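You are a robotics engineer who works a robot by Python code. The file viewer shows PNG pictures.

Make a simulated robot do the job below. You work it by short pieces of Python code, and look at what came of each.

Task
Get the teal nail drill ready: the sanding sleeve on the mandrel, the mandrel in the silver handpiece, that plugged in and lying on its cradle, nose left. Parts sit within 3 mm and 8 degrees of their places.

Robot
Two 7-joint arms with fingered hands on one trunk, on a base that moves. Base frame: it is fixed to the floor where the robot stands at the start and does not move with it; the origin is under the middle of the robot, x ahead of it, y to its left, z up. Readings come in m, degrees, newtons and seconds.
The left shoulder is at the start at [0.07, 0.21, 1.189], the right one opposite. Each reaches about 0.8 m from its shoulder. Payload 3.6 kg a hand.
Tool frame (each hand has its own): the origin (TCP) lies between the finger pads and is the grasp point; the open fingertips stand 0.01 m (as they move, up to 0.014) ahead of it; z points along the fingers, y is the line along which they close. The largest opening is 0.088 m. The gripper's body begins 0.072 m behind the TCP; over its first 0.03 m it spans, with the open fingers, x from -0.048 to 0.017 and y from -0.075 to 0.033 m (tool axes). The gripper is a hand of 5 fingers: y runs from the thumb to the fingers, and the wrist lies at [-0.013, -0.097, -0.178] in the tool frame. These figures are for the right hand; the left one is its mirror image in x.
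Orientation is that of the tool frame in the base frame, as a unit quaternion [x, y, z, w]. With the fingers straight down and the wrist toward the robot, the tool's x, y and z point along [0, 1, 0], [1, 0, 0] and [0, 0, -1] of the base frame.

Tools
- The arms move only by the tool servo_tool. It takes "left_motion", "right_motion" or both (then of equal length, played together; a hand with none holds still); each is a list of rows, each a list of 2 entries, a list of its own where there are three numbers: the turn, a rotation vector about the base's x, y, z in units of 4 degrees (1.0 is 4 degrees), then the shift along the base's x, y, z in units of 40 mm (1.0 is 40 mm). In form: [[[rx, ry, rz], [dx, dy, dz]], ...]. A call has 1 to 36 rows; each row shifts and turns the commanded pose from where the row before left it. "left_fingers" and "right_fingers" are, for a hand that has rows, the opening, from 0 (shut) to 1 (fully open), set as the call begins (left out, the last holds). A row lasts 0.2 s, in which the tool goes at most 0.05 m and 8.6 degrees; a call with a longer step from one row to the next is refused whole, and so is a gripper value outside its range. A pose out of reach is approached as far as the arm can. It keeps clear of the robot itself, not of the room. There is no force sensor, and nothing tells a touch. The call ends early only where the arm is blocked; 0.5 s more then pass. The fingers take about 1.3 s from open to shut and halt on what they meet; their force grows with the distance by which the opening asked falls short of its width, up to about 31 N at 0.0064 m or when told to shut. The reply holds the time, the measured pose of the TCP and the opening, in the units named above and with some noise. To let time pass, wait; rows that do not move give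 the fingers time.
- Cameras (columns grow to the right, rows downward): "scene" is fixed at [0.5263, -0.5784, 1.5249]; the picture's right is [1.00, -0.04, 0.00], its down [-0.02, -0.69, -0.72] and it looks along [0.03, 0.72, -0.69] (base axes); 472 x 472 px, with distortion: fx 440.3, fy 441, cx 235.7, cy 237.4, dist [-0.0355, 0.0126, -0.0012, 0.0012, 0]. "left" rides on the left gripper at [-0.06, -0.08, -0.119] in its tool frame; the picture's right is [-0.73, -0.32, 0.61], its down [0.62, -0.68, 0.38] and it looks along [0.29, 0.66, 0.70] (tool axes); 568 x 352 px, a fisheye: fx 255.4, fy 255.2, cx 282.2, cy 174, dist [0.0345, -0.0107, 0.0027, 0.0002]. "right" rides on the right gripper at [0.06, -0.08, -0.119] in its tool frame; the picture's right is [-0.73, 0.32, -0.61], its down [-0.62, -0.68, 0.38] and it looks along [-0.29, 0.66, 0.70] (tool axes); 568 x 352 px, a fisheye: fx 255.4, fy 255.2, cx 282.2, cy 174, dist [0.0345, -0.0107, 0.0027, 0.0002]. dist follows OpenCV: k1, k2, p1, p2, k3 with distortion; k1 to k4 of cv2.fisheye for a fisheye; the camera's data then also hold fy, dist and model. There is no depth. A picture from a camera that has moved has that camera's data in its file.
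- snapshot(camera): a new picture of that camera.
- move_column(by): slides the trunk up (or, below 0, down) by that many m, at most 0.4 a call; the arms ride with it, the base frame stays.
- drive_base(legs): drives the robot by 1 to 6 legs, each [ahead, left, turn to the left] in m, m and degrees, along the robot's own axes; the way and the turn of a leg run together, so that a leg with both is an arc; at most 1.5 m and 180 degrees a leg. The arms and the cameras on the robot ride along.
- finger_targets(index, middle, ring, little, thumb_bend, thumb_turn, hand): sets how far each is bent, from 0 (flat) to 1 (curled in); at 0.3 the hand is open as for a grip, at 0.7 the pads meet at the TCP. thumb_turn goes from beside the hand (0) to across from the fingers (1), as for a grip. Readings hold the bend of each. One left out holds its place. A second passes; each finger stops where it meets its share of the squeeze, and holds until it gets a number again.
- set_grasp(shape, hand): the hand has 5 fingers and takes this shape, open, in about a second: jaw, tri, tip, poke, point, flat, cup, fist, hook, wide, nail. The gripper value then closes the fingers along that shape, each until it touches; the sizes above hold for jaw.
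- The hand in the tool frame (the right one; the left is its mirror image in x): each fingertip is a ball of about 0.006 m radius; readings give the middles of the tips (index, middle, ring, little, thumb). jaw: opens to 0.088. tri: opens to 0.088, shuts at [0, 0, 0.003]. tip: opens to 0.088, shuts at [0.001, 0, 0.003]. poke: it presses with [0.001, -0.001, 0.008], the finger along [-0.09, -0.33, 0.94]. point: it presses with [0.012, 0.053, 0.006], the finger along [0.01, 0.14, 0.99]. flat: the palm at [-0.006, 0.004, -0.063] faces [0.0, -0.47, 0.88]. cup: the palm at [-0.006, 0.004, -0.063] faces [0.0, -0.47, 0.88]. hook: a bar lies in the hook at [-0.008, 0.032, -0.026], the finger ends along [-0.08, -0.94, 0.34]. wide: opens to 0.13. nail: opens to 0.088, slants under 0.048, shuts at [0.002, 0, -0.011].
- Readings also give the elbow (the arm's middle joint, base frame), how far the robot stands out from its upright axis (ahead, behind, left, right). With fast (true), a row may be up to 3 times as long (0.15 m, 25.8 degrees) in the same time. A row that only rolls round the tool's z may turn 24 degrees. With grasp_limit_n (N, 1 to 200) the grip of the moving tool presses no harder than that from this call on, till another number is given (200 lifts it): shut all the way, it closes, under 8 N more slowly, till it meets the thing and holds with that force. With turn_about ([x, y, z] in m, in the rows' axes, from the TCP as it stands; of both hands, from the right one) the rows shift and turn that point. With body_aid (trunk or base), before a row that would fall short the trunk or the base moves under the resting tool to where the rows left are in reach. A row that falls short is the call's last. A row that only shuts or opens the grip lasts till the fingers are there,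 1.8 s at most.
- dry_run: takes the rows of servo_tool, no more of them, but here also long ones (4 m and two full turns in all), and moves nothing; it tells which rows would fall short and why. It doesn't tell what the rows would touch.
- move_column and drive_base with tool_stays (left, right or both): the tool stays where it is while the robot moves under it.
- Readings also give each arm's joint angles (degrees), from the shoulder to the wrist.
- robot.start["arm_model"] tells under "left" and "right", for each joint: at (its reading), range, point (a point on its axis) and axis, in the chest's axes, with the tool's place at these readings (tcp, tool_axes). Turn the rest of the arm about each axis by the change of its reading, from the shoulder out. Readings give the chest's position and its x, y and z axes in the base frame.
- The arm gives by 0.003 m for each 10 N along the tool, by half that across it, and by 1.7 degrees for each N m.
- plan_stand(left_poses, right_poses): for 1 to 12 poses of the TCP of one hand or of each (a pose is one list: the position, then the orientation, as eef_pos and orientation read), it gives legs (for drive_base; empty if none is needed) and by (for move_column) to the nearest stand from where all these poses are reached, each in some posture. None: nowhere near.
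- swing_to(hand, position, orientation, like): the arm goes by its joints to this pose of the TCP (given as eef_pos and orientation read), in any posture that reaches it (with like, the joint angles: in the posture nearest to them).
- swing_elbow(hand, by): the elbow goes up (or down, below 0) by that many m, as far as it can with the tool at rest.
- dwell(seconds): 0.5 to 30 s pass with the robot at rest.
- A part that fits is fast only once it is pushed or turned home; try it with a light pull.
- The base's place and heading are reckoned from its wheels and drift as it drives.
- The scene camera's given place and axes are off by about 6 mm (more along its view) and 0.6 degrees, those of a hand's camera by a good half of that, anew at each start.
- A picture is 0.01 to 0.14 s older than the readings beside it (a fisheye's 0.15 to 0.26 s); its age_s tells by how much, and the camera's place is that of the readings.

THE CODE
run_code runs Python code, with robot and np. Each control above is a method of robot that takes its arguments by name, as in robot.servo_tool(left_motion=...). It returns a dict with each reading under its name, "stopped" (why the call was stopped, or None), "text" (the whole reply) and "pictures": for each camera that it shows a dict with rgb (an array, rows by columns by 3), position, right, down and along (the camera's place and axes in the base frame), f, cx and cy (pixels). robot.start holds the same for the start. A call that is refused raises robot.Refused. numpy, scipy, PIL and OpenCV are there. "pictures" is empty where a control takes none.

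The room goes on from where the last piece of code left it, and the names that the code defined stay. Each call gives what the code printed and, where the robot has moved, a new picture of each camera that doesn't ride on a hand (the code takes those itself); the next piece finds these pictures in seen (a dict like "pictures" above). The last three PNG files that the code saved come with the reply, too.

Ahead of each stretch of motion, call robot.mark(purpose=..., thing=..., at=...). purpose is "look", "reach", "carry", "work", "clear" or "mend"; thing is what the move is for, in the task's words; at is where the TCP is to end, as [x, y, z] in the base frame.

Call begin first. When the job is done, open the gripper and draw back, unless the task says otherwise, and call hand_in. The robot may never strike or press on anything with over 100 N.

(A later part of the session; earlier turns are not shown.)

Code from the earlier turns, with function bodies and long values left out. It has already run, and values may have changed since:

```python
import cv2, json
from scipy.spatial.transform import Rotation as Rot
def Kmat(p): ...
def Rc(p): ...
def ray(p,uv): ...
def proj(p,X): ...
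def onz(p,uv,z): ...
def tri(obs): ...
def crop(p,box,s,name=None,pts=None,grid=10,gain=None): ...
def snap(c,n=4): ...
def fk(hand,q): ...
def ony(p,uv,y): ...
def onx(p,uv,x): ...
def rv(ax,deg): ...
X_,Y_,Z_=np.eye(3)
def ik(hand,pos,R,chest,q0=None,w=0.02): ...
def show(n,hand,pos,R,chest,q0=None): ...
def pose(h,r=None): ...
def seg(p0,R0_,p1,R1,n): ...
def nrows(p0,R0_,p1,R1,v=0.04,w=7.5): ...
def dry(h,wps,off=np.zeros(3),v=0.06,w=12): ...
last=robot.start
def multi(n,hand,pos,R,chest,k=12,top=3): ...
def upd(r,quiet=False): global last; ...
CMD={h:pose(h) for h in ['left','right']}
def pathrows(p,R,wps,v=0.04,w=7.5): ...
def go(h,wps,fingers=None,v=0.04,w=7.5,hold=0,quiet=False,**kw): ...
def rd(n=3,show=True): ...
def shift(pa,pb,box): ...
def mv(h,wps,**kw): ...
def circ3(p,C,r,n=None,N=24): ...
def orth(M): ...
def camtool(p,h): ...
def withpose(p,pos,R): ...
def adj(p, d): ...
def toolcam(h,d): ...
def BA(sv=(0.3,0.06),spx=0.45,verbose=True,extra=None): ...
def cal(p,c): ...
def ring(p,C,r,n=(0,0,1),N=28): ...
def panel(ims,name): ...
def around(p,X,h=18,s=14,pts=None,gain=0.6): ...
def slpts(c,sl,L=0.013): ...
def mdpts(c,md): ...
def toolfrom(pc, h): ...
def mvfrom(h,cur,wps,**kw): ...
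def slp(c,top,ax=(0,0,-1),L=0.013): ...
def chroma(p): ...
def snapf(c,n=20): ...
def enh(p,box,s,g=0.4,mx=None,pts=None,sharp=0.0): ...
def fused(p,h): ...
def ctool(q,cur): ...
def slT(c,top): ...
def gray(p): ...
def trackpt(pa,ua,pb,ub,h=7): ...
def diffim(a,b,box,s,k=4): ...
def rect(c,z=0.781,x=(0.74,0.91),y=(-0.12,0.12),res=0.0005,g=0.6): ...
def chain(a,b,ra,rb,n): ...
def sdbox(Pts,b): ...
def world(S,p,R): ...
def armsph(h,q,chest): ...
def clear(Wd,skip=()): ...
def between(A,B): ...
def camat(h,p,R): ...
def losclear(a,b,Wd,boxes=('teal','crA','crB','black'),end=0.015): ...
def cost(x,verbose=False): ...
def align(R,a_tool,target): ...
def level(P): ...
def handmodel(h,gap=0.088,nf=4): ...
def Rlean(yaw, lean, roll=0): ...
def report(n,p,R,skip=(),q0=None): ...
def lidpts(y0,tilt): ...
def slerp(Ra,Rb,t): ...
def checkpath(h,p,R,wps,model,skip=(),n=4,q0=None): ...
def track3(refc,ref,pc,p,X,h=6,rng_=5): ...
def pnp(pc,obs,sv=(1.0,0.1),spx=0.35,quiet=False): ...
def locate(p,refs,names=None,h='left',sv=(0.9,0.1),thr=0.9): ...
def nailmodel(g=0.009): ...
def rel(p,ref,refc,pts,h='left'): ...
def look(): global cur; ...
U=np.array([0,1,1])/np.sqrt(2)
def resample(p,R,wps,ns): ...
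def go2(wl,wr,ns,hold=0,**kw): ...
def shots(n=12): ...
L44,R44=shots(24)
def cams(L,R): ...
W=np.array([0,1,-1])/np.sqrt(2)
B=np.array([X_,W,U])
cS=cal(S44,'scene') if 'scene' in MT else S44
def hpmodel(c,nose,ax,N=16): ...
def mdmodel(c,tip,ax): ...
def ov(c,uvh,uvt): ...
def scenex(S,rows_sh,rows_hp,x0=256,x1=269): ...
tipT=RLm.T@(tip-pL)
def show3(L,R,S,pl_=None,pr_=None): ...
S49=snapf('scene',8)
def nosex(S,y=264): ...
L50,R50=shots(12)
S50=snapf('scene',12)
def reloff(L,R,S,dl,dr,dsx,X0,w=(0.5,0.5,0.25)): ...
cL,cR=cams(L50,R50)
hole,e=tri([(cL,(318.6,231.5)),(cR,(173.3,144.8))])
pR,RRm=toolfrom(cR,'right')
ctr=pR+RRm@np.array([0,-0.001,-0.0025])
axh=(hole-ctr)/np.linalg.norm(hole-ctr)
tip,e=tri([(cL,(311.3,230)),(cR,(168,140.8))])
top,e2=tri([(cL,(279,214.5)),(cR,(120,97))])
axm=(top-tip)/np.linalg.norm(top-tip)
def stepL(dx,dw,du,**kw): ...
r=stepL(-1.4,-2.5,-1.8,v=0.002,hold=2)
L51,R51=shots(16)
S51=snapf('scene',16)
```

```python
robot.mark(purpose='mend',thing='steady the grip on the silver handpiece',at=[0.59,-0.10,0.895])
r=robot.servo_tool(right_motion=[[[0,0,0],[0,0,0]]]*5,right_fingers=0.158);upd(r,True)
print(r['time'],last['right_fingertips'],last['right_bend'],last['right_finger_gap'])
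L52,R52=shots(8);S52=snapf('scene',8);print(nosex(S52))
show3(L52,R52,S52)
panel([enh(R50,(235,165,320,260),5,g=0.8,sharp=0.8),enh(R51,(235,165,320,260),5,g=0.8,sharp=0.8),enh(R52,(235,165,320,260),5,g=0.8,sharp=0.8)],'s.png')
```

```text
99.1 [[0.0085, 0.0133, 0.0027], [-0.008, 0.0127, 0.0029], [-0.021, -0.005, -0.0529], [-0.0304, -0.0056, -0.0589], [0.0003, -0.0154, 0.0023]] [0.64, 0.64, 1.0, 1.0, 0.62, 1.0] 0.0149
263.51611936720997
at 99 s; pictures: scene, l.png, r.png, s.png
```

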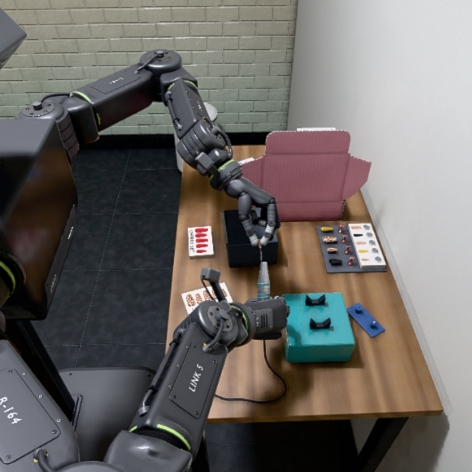

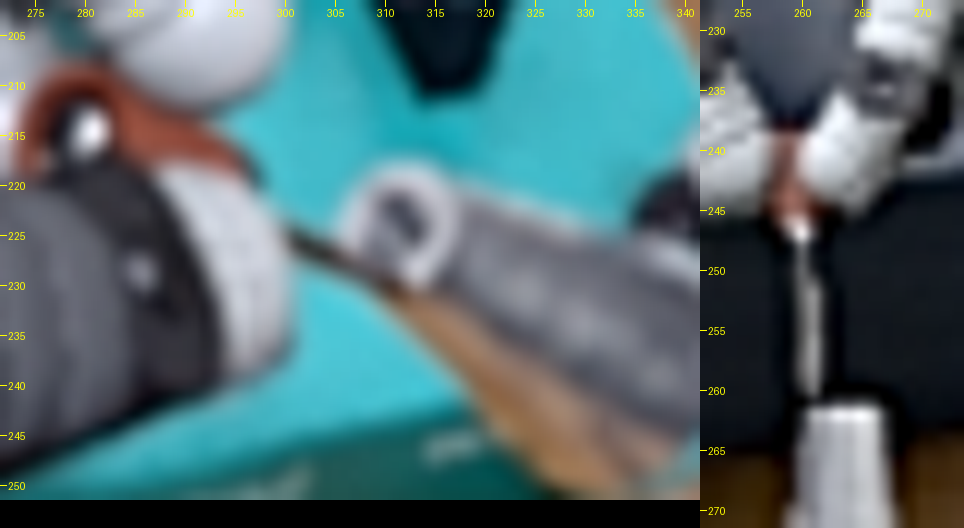

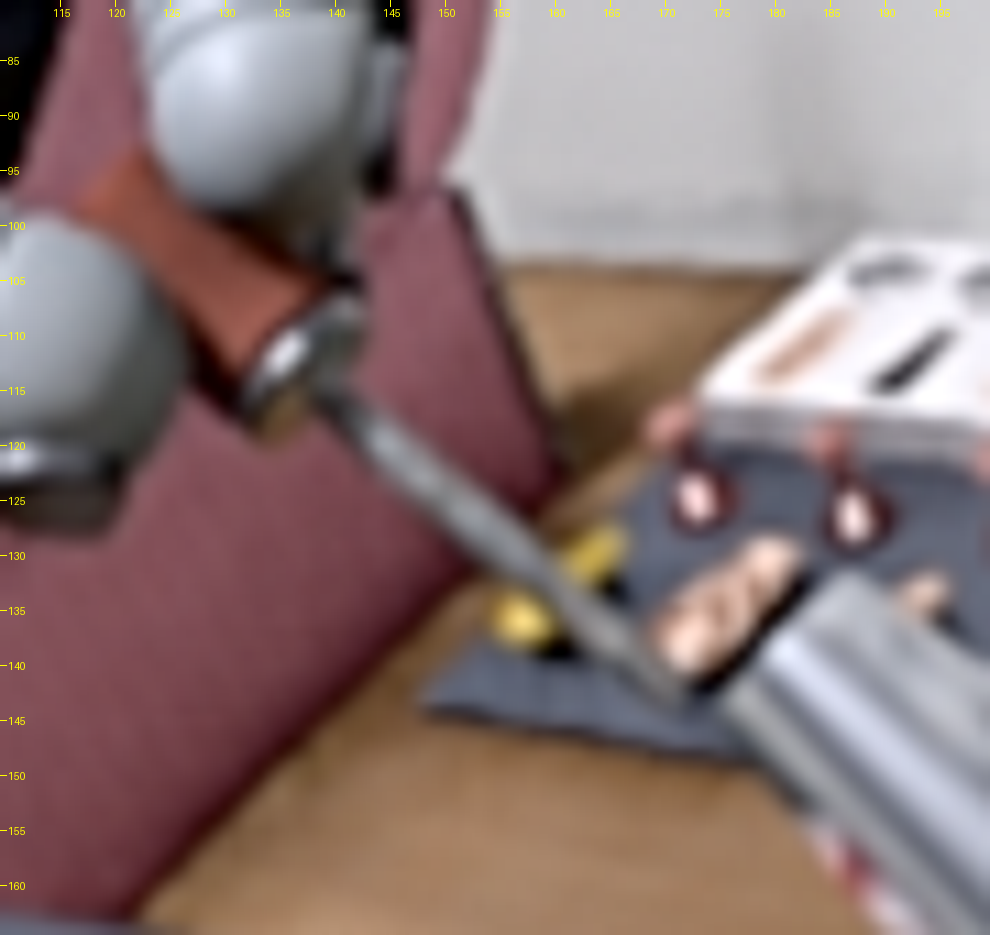

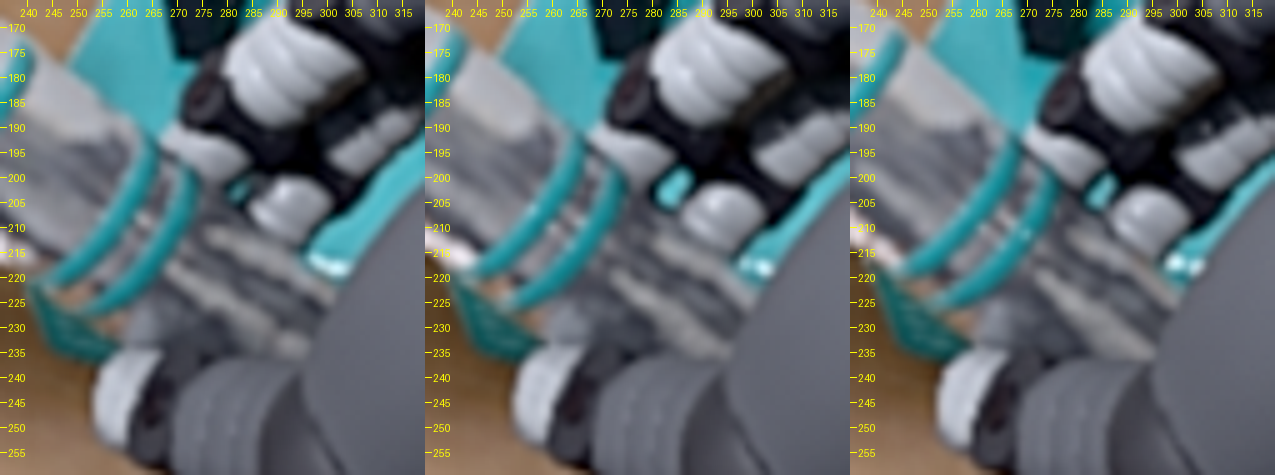

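```python
L52,R52=shots(16);S52=snapf('scene',16)
uh_l,ut_l,uh_r,ut_r=(311.5,224.0),(311.4,230.1),(180.5,138.5),(170.3,141.8)
off=reloff(L52,R52,S52,np.array(uh_l)-ut_l,np.array(uh_r)-ut_r,263.45-260.7,hole)
cL,cR=cams(L52,R52)
hole,e=tri([(cL,uh_l),(cR,uh_r)]);print(e)
pR,RRm=toolfrom(cR,'right');print('hole in R tool',RRm.T@(hole-pR))
ctr=pR+RRm@np.array([0,-0.0007,-0.0025]);axh=(hole-ctr)/np.linalg.norm(hole-ctr);print(B@axh)
tip,e=tri([(cL,ut_l),(cR,ut_r)]);top,e2=tri([(cL,(279,214.5)),(cR,(121,97.3))]);axm=(top-tip)/np.linalg.norm(top-tip);print(e,e2,B@axm)
enh(L52,(265,195,385,270),9,g=0.9,sharp=0.8,pts=ov(cL,uh_l,ut_l)).save('l.png')
enh(R52,(100,75,285,235),6,g=0.9,sharp=0.8,pts=ov(cR,uh_r,ut_r)).save('r.png')
enh(S52,(240,225,290,305),11,g=0.8,sharp=0.8,pts=ov(cS,(263.45,261.5),(260.7,260.2))).save('s.png')
```

```text
hole-tip (X,W,U) mm [ 5.21 -0.99 -2.87] res [ 0.4  0.9 -0.2 -0.3  1. ]
[[0.0, -0.3], [-0.2, 0.4]]
hole in R tool [ 0.0748  0.0029 -0.0037]
[ 0.0453 -0.0184  0.9988]
[[0.0, -0.6], [-0.3, 0.7]] [[0.1, -1.4], [-0.6, 1.3]] [ 0.0015 -0.0082  1.    ]
at 99 s; pictures: l.png, r.png, s.png
```

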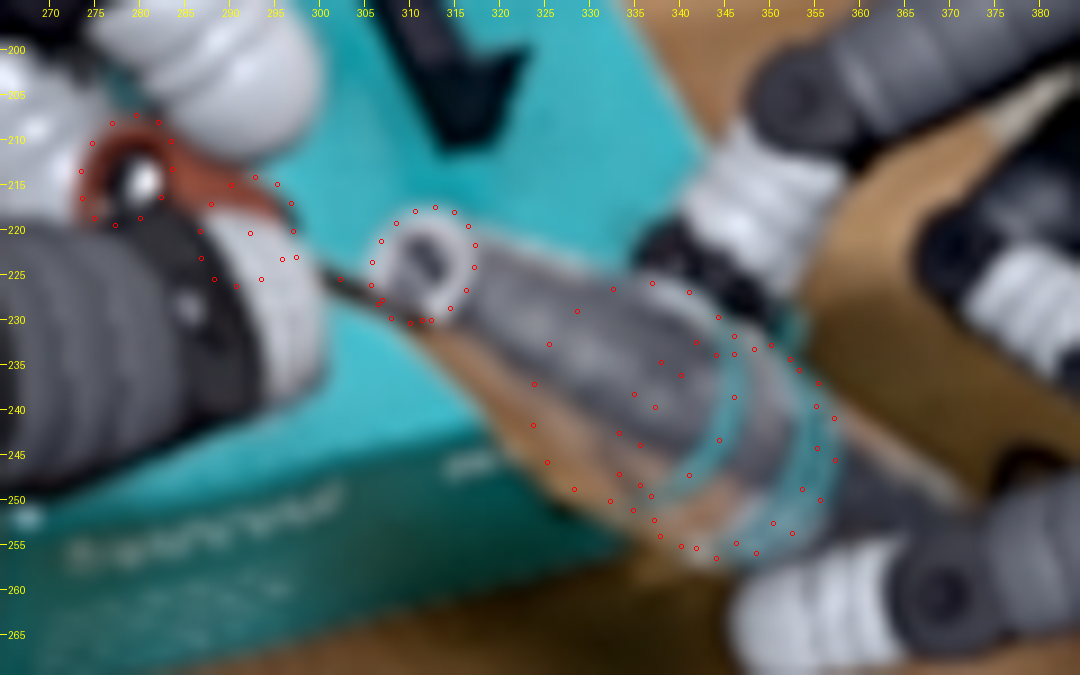

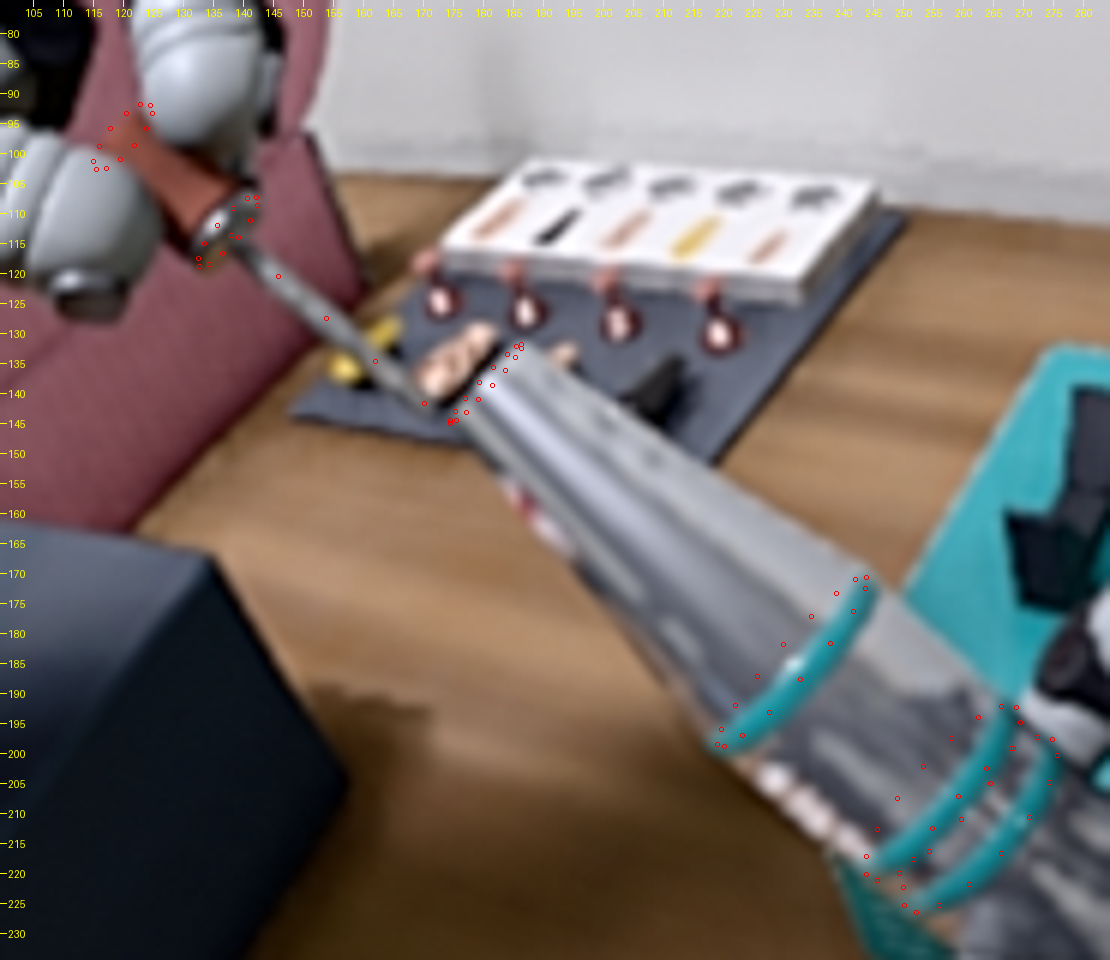

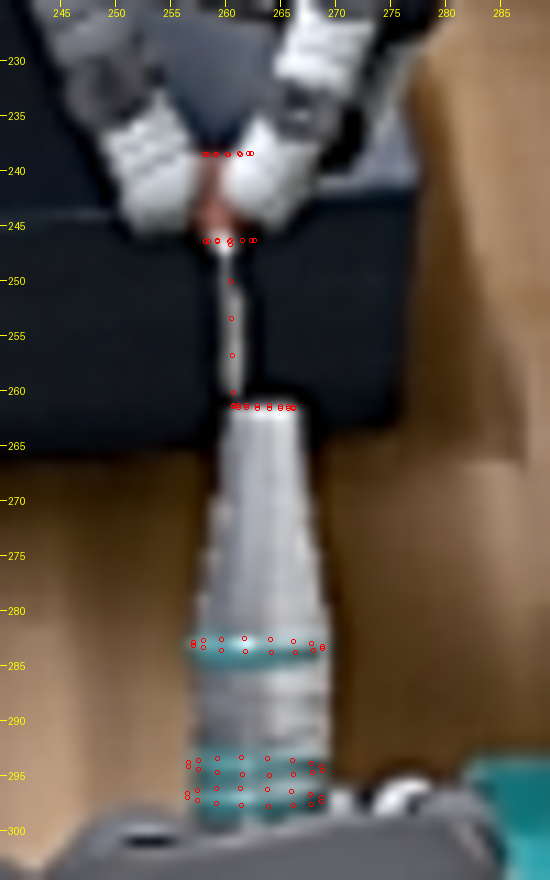

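```python
robot.mark(purpose='work',thing='mandrel into the silver handpiece',at=[round(float(x),3) for x in CMD['left'][0]-0.018*U])
def stepB(dx,dw,du,dR=np.eye(3),n=2,hold=2,**kw):
    pl,Rl=CMD['left'];Rn=dR@Rl;pn=pl+Rl@tipT+B.T@np.array([dx,dw,du])/1000-Rn@tipT
    return go2([(pn,Rn)],[CMD['right']],[n],hold=hold,**kw)
dR=Rot.align_vectors([axh],[axm])[0].as_matrix()
r=stepB(5.0,-1.0,-0.8,dR,n=3,hold=2)
L53,R53=shots(16);S53=snapf('scene',16);print(r['time'],nosex(S53),r['right_fingertips'][:2])
show3(L53,R53,S53);scenex(S53,range(250,260),range(259,265))
```

```text
left stopped None pos [ 0.592  -0.0226  0.9768] err mm [ 0.6 -0.3 -1.7] deg [-0.06  0.19 -0.05] gap 0.0042 q [92.9, 55.5, -94.3, 130.3, 52.3, -41.8, 108.7]
right stopped None pos [ 0.59   -0.0976  0.8951] err mm [0.  2.4 0.1] deg [0.15 0.01 0.18] gap 0.0159 q [95.4, 52.9, -114.6, 128.8, 24.7, -34.0, 128.9]
100.7 262.49547266602804 [[0.0066, 0.0122, 0.0029], [-0.0078, 0.0121, 0.0039]]
shank [263.91 263.91 263.91 263.87 263.86 263.87 263.86 263.79 263.65 263.33]
259 [13 13 12 12 13 13 12 10 18 55 44 14 10 11 11 11 10]
260 [12 12 11 11 12 11  8  5 11 46 29  9  8  9  9  9  9]
261 [11 11 11 11 10 15 34 48 60 65 60 31  7  7  8  8  7]
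262 [ 10   9   9   8  11  49 107 145 176 173 167 104  28   4   7   7   7]
263 [  8   8   8   6  12  53 107 146 163 159 161 128  39   1   5   5   6]
264 [  7   6   6   4  12  56 104 145 158 155 164 153  50   1   5   5   6]
at 101 s; pictures: scene, l.png, r.png
```

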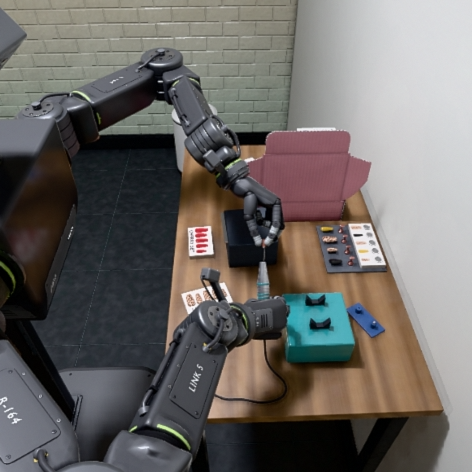

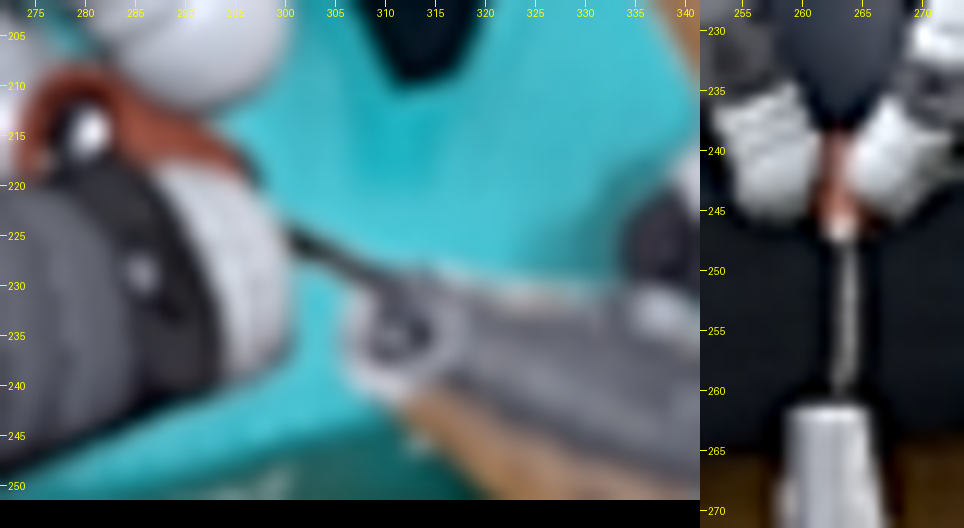

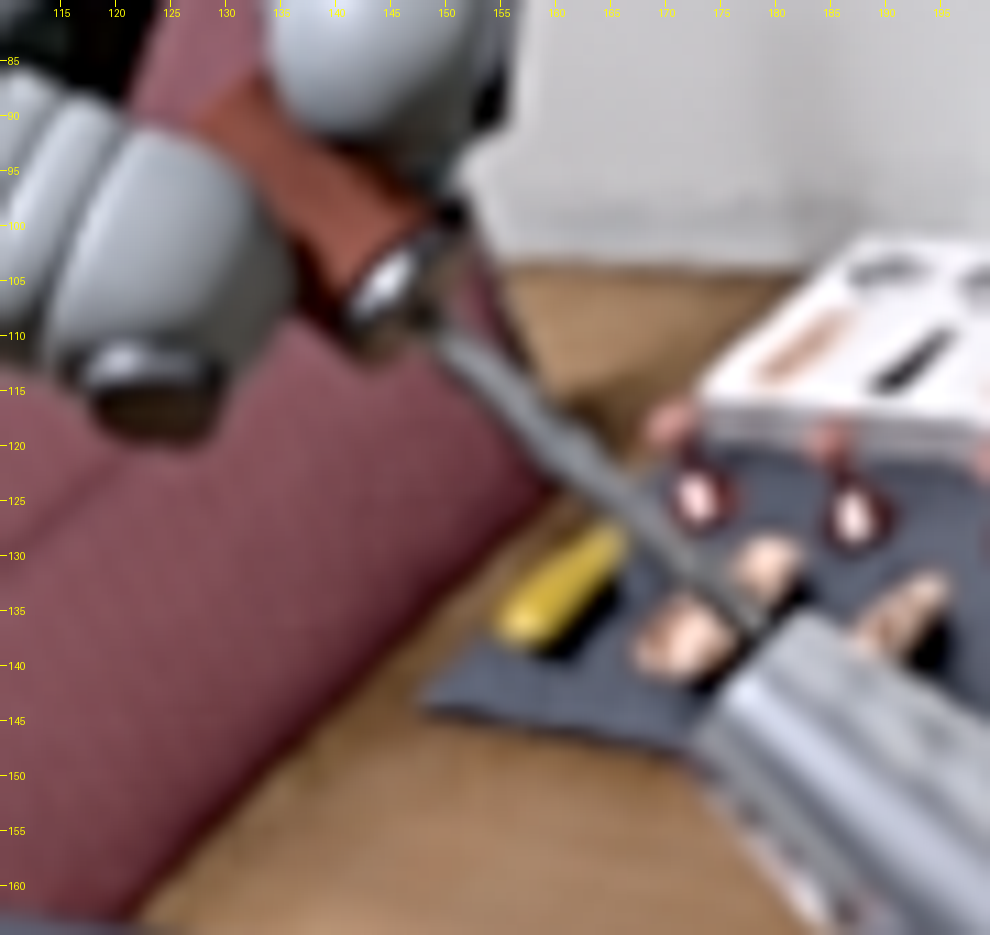

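```python
def noseR(R):
    # centre of the nose from the silhouette a little behind its face (right camera), by template tracking
    ref=R52['f32'].mean(2).astype(np.float32);cur=R['f32'].mean(2).astype(np.float32)
    T=ref[160:205,212:250];res=cv2.matchTemplate(cur[150:215,202:260],T,cv2.TM_CCOEFF_NORMED)
    y,x=np.unravel_index(res.argmax(),res.shape)
    sub=lambda a,b,c:0.5*(a-c)/(a-2*b+c)
    return round(x-10+sub(*res[y,x-1:x+2]),2),round(y-10+sub(*res[y-1:y+2,x]),2)
for i in range(4):
    r=robot.dwell(seconds=0.5);upd(r,True);S=snapf('scene',2);R=snapf('right',2)
    print(r['time'],last['right_fingertips'][:2],last['right_fingertips'][4],last['right_finger_gap'],round(nosex(S),2),noseR(R))
```

```text
101.2 [[0.0069, 0.0128, 0.0031], [-0.0082, 0.012, 0.0024]] [0.0003, -0.0154, 0.0023] 0.0152 263.55 (np.float64(-1.45), np.float64(1.38))
101.7 [[0.008, 0.013, 0.0027], [-0.007, 0.0124, 0.0041]] [0.0002, -0.0159, 0.0018] 0.0157 262.57 (np.float64(-1.92), np.float64(1.32))
102.2 [[0.0073, 0.0136, 0.0038], [-0.0078, 0.0135, 0.0037]] [0.0002, -0.0153, 0.0032] 0.0139 263.04 (np.float64(-1.62), np.float64(1.03))
102.8 [[0.0073, 0.0136, 0.0038], [-0.0065, 0.013, 0.0044]] [-0.0001, -0.0161, 0.0032] 0.0152 263.71 (np.float64(0.21), np.float64(0.57))
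at 103 s; pictures: scene
```

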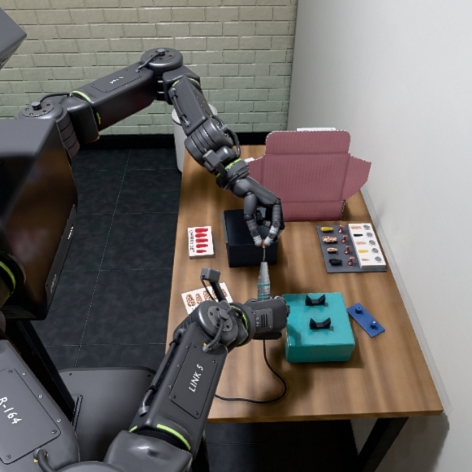

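```python
L54,R54=shots(16);S54=snapf('scene',16);print(nosex(S54),noseR(R54),noseR(R53),noseR(R51),noseR(R50),noseR(R44))
panel([enh(L53,(295,215,330,250),15,g=0.9,sharp=0.8),enh(L54,(295,215,330,250),15,g=0.9,sharp=0.8)],'l.png')
panel([enh(R53,(160,120,195,155),15,g=0.9,sharp=0.8),enh(R54,(160,120,195,155),15,g=0.9,sharp=0.8)],'r.png')
scenex(S54,range(250,260),range(259,265))
```

```text
263.70940544591554 (np.float64(0.22), np.float64(0.56)) (np.float64(-2.16), np.float64(2.07)) (np.float64(-2.9), np.float64(0.89)) (np.float64(-4.13), np.float64(3.44)) (np.float64(-3.73), np.float64(1.22))
shank [263.93 263.91 263.86 263.85 263.87 263.84 263.77 263.64 263.42 263.2 ]
259 [14 13 12 12 12 13 13 10 21 66 43 12 10 12 11 11 10]
260 [12 12 11 11 11 12 12  8 18 61 37  8  6  9  9  9  9]
261 [11 11 11 10 11 10 11 27 33 48 44 41 34  9  6  8  7]
262 [ 10  10   9   9   9   7  27  87 106 121 129 135 113  39   5   7   7]
263 [  8   8   7   7   6   5  32 100 127 153 166 177 152  63   9   4   6]
264 [  7   6   6   5   5   5  36 100 127 151 162 174 151  67  12   4   6]
at 103 s; pictures: l.png, r.png
```

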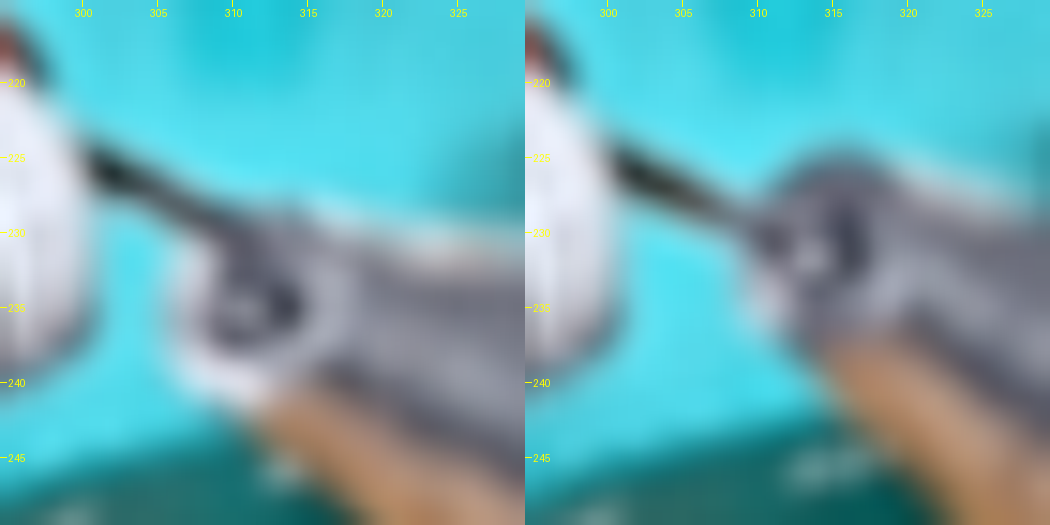

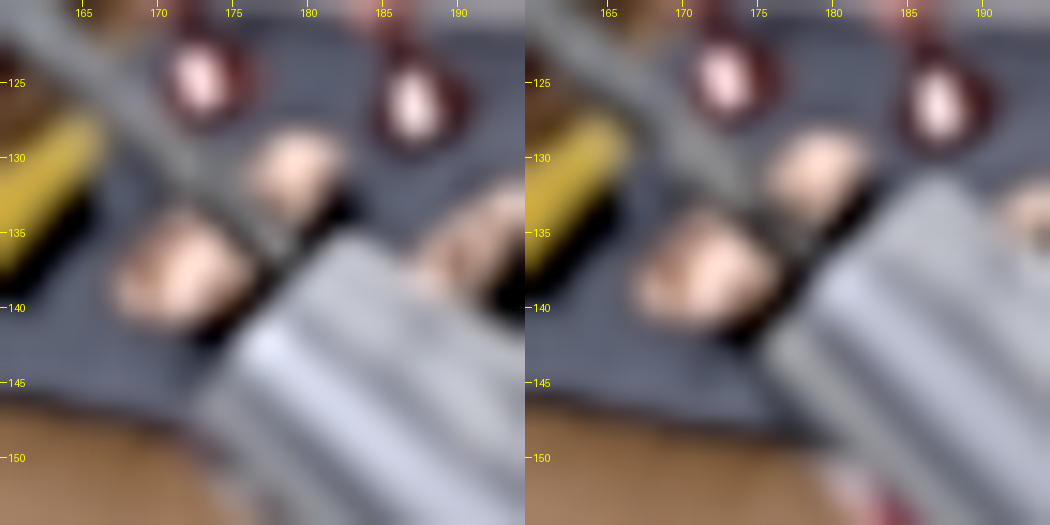

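```python
def rgb3(a,b,c,box,s):
    f=np.stack([x['f32'].mean(2) for x in(a,b,c)],2);q=dict(a);q['f32']=f;return enh(q,box,s,g=0.8)
rgb3(S52,S53,S54,(180,240,320,420),6).save('s.png')
rgb3(R52,R53,R54,(150,100,420,352),4).save('r.png')
crop(L54,(280,160,500,352),5,'l.png',gain=0.7)
```

```text
at 103 s; pictures: s.png, r.png, l.png
```

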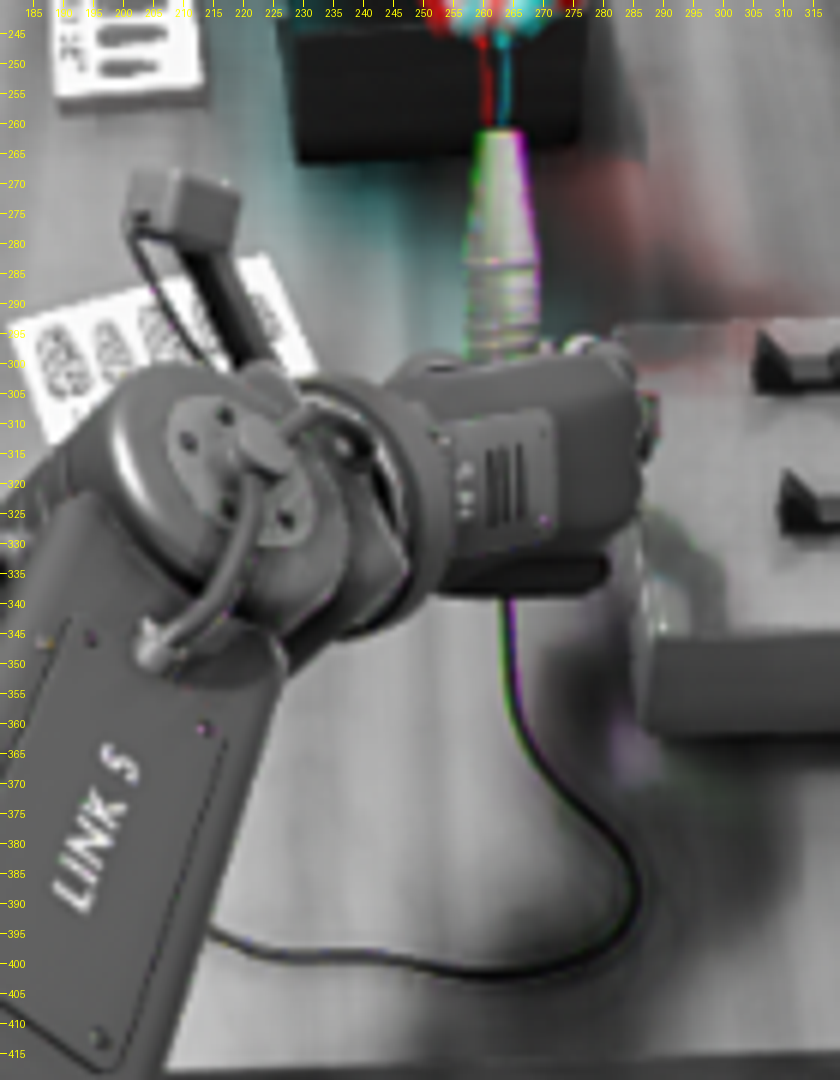

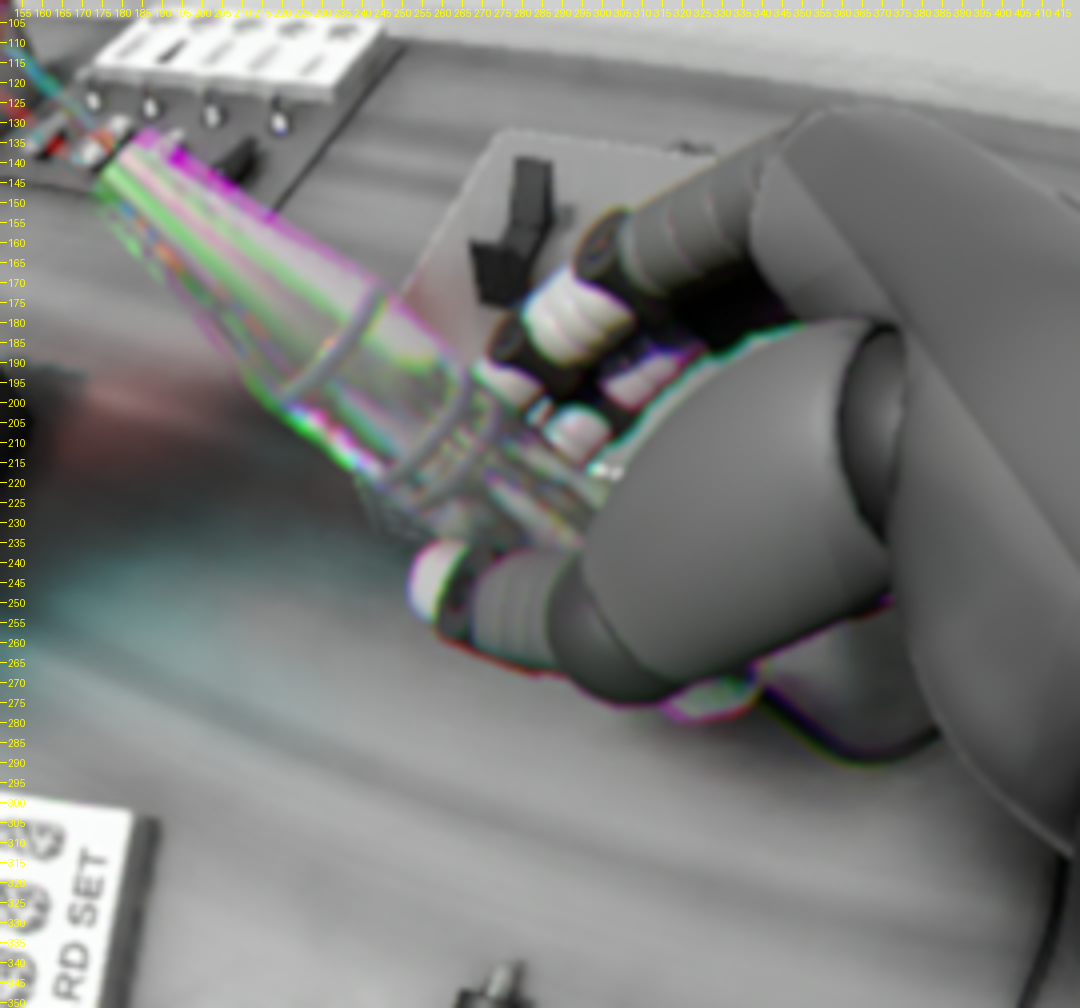

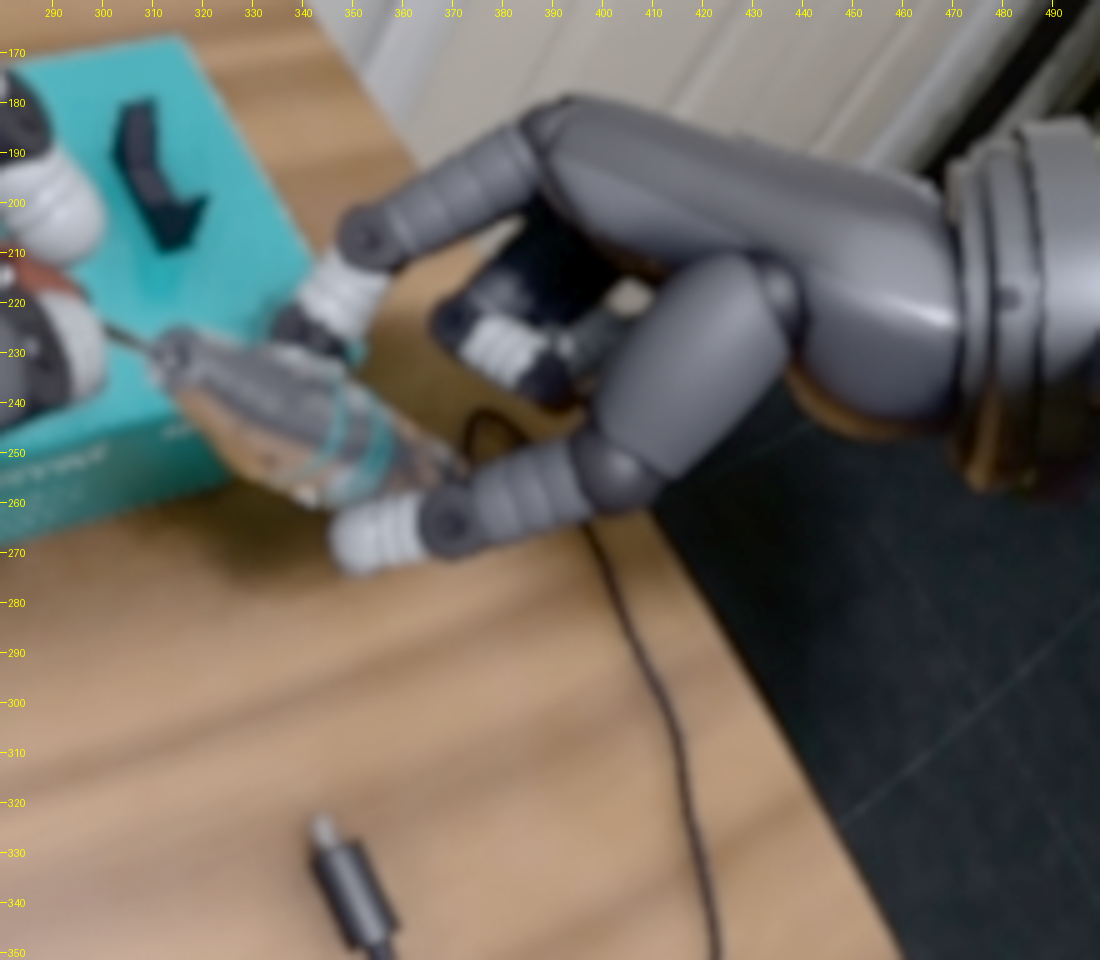

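```python
off=reloff(L54,R54,S54,(3.6,1.1),(2.7,1.3),-0.1,hole);reloff(L53,R53,S53,(0.3,5.0),(-1.0,5.0),-1.35,hole)
def stepA(path,hold=2,**kw):
    # path: list of (dx,dw,du) steps in mm, one row each, along the handpiece's frame
    pl,Rl=CMD['left'];wl=[];p=pl.copy()
    for d in path:
        p=p+(d[0]*X_+d[1]*W+d[2]*axi)/1000;wl.append((p.copy(),Rl))
    return go2(wl,[CMD['right']]*len(wl),[1]*len(wl),hold=hold,**kw)
axi=B.T@np.array([0.04,-0.02,1]);axi/=np.linalg.norm(axi)
r=stepA([(-0.5,-0.3,-1.2),(0,0,-1.8),(0,0,-2.0)],hold=2)
L55,R55=shots(12);S55=snapf('scene',12);print(r['time'],nosex(S55),noseR(R55))
show3(L55,R55,S55)
```

```text
hole-tip (X,W,U) mm [-0.77 -1.51 -1.91] res [-0.4 -1.6 -0.1  0.8 -0.9]
hole-tip (X,W,U) mm [-2.23  1.68 -1.39] res [ 0.1 -1.5 -0.6  1.   0.1]
left stopped None pos [ 0.5891 -0.0247  0.9744] err mm [-1.6  1.2 -0.7] deg [-0.06  0.19 -0.05] gap 0.0042 q [92.2, 54.9, -94.1, 130.4, 51.0, -42.2, 109.6]
right stopped None pos [ 0.5901 -0.0977  0.8951] err mm [0.1 2.3 0.1] deg [0.15 0.01 0.18] gap 0.0152 q [95.4, 52.9, -114.6, 128.8, 24.7, -34.0, 128.9]
104.5 263.35723903057186 (np.float64(0.95), np.float64(1.13))
at 104 s; pictures: scene, l.png, r.png
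```

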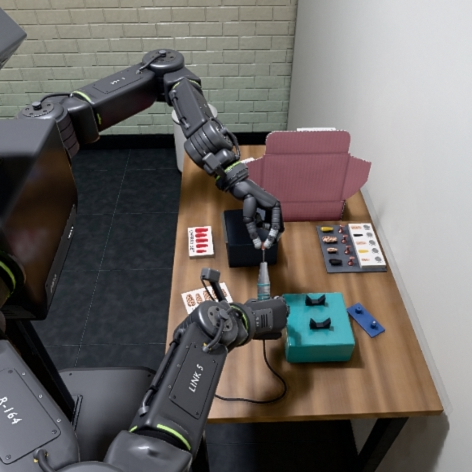

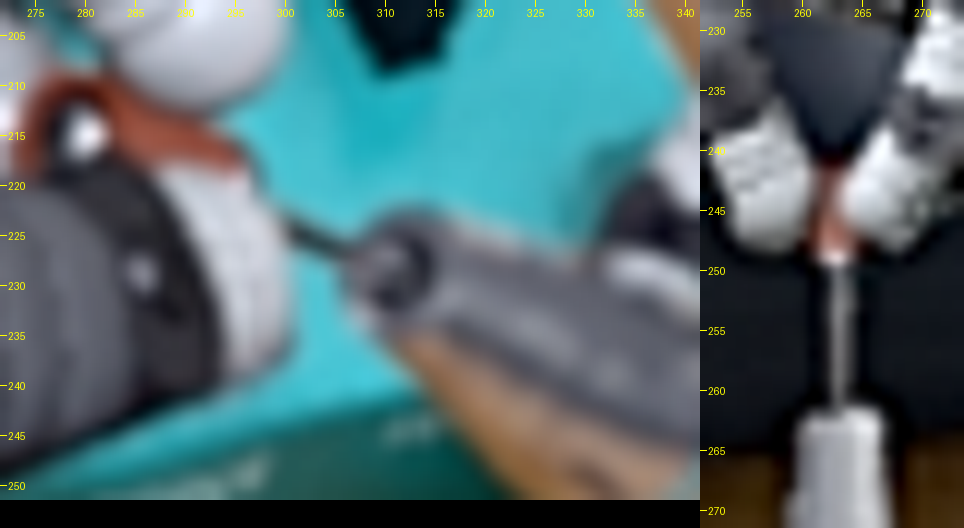

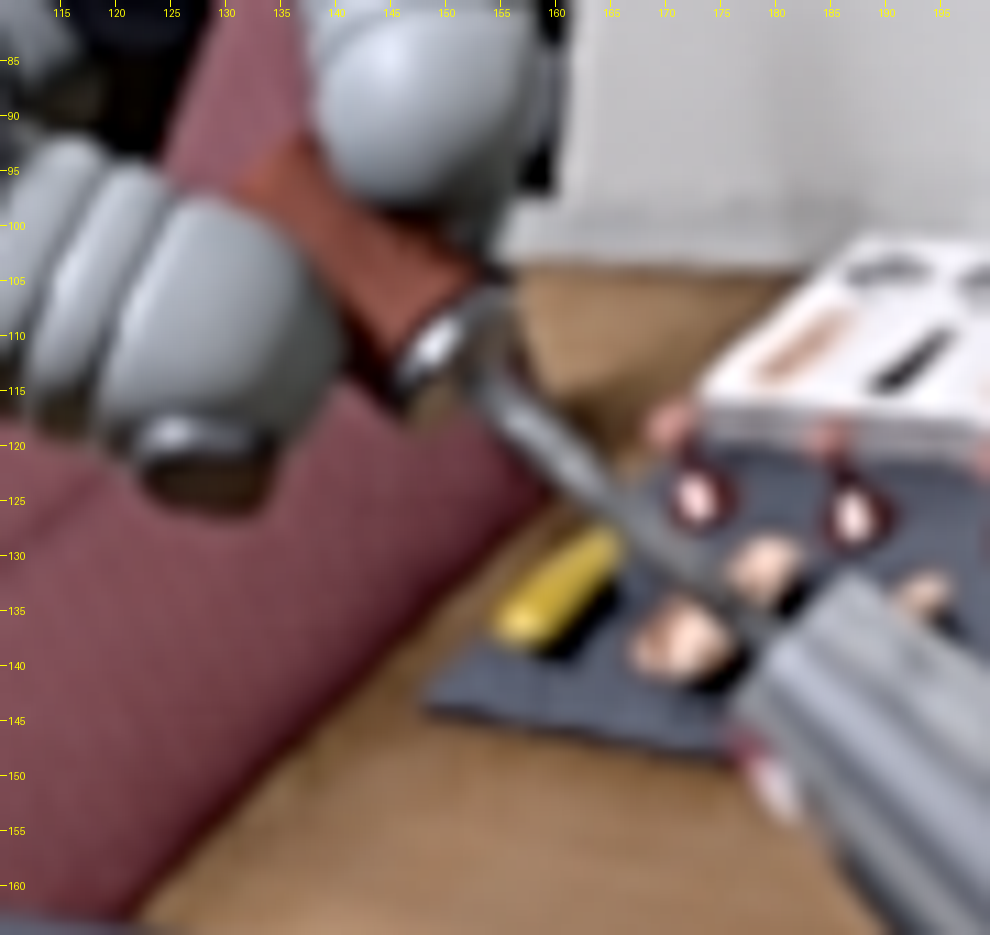

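```python
r=stepA([(0.6,-0.9,-1.0),(0,0,-2.5),(0,0,-2.5),(0,0,-2.0)],hold=2)
L56,R56=shots(12);S56=snapf('scene',12);print(r['time'],nosex(S56),noseR(R56),r['left_fingertips'][:2],r['left_fingertips'][4])
show3(L56,R56,S56)
```

```text
left stopped None pos [ 0.5903 -0.0311  0.9684] err mm [-0.7  1.  -1.5] deg [-0.06  0.19 -0.05] gap 0.0042 q [91.1, 53.7, -94.0, 130.1, 49.2, -42.5, 110.8]
right stopped None pos [ 0.59   -0.0976  0.895 ] err mm [0.  2.4 0. ] deg [ 0.23 -0.06  0.15] gap 0.0143 q [95.4, 52.9, -114.6, 128.8, 24.6, -34.0, 128.9]
106.3 264.3853211009174 (np.float64(7.23), np.float64(-5.13)) [[-0.0078, 0.0065, 0.0032], [0.0071, 0.0081, 0.0027]] [0.0002, -0.0076, 0.0018]
at 106 s; pictures: scene, l.png, r.png
```

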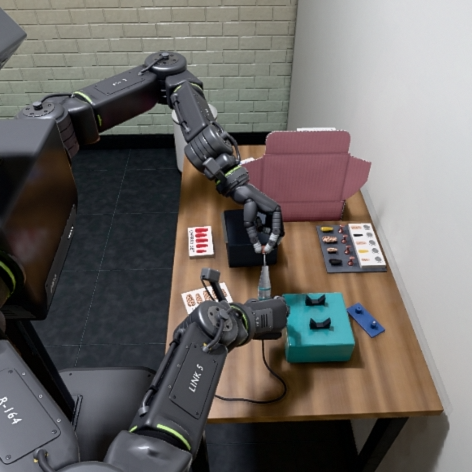

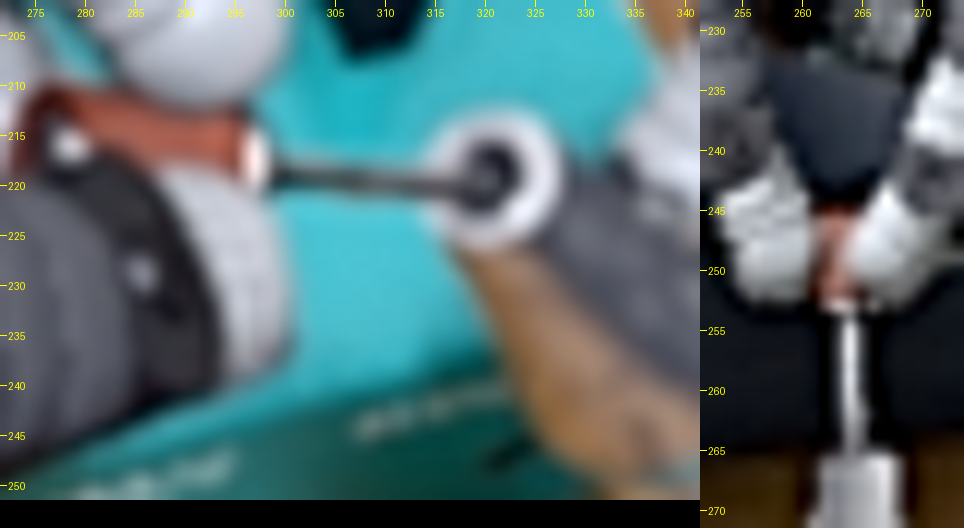

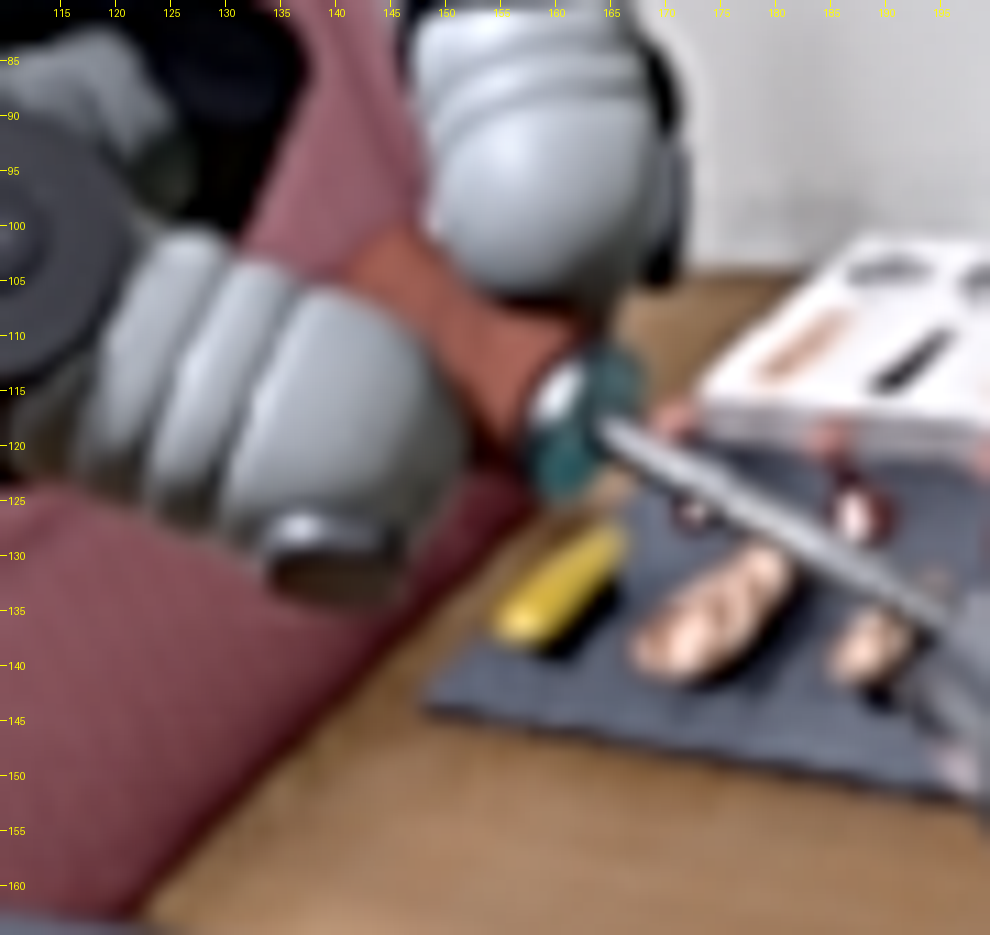

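```python
print(r['right_fingertips'],r['right_bend'])
enh(R56,(120,80,350,290),5,g=0.8,sharp=0.8).save('r.png')
enh(L56,(255,170,425,290),6,g=0.8,sharp=0.8).save('l.png')
enh(S56,(235,225,300,345),8,g=0.8,sharp=0.8).save('s.png')
```

```text
[[0.007, 0.013, 0.0021], [-0.0072, 0.0118, 0.0029], [-0.0217, -0.0053, -0.0508], [-0.031, -0.006, -0.0556], [0.0011, -0.0146, 0.0027]] [0.64, 0.64, 0.99, 1.0, 0.63, 1.0]
at 106 s; pictures: r.png, l.png, s.png
```

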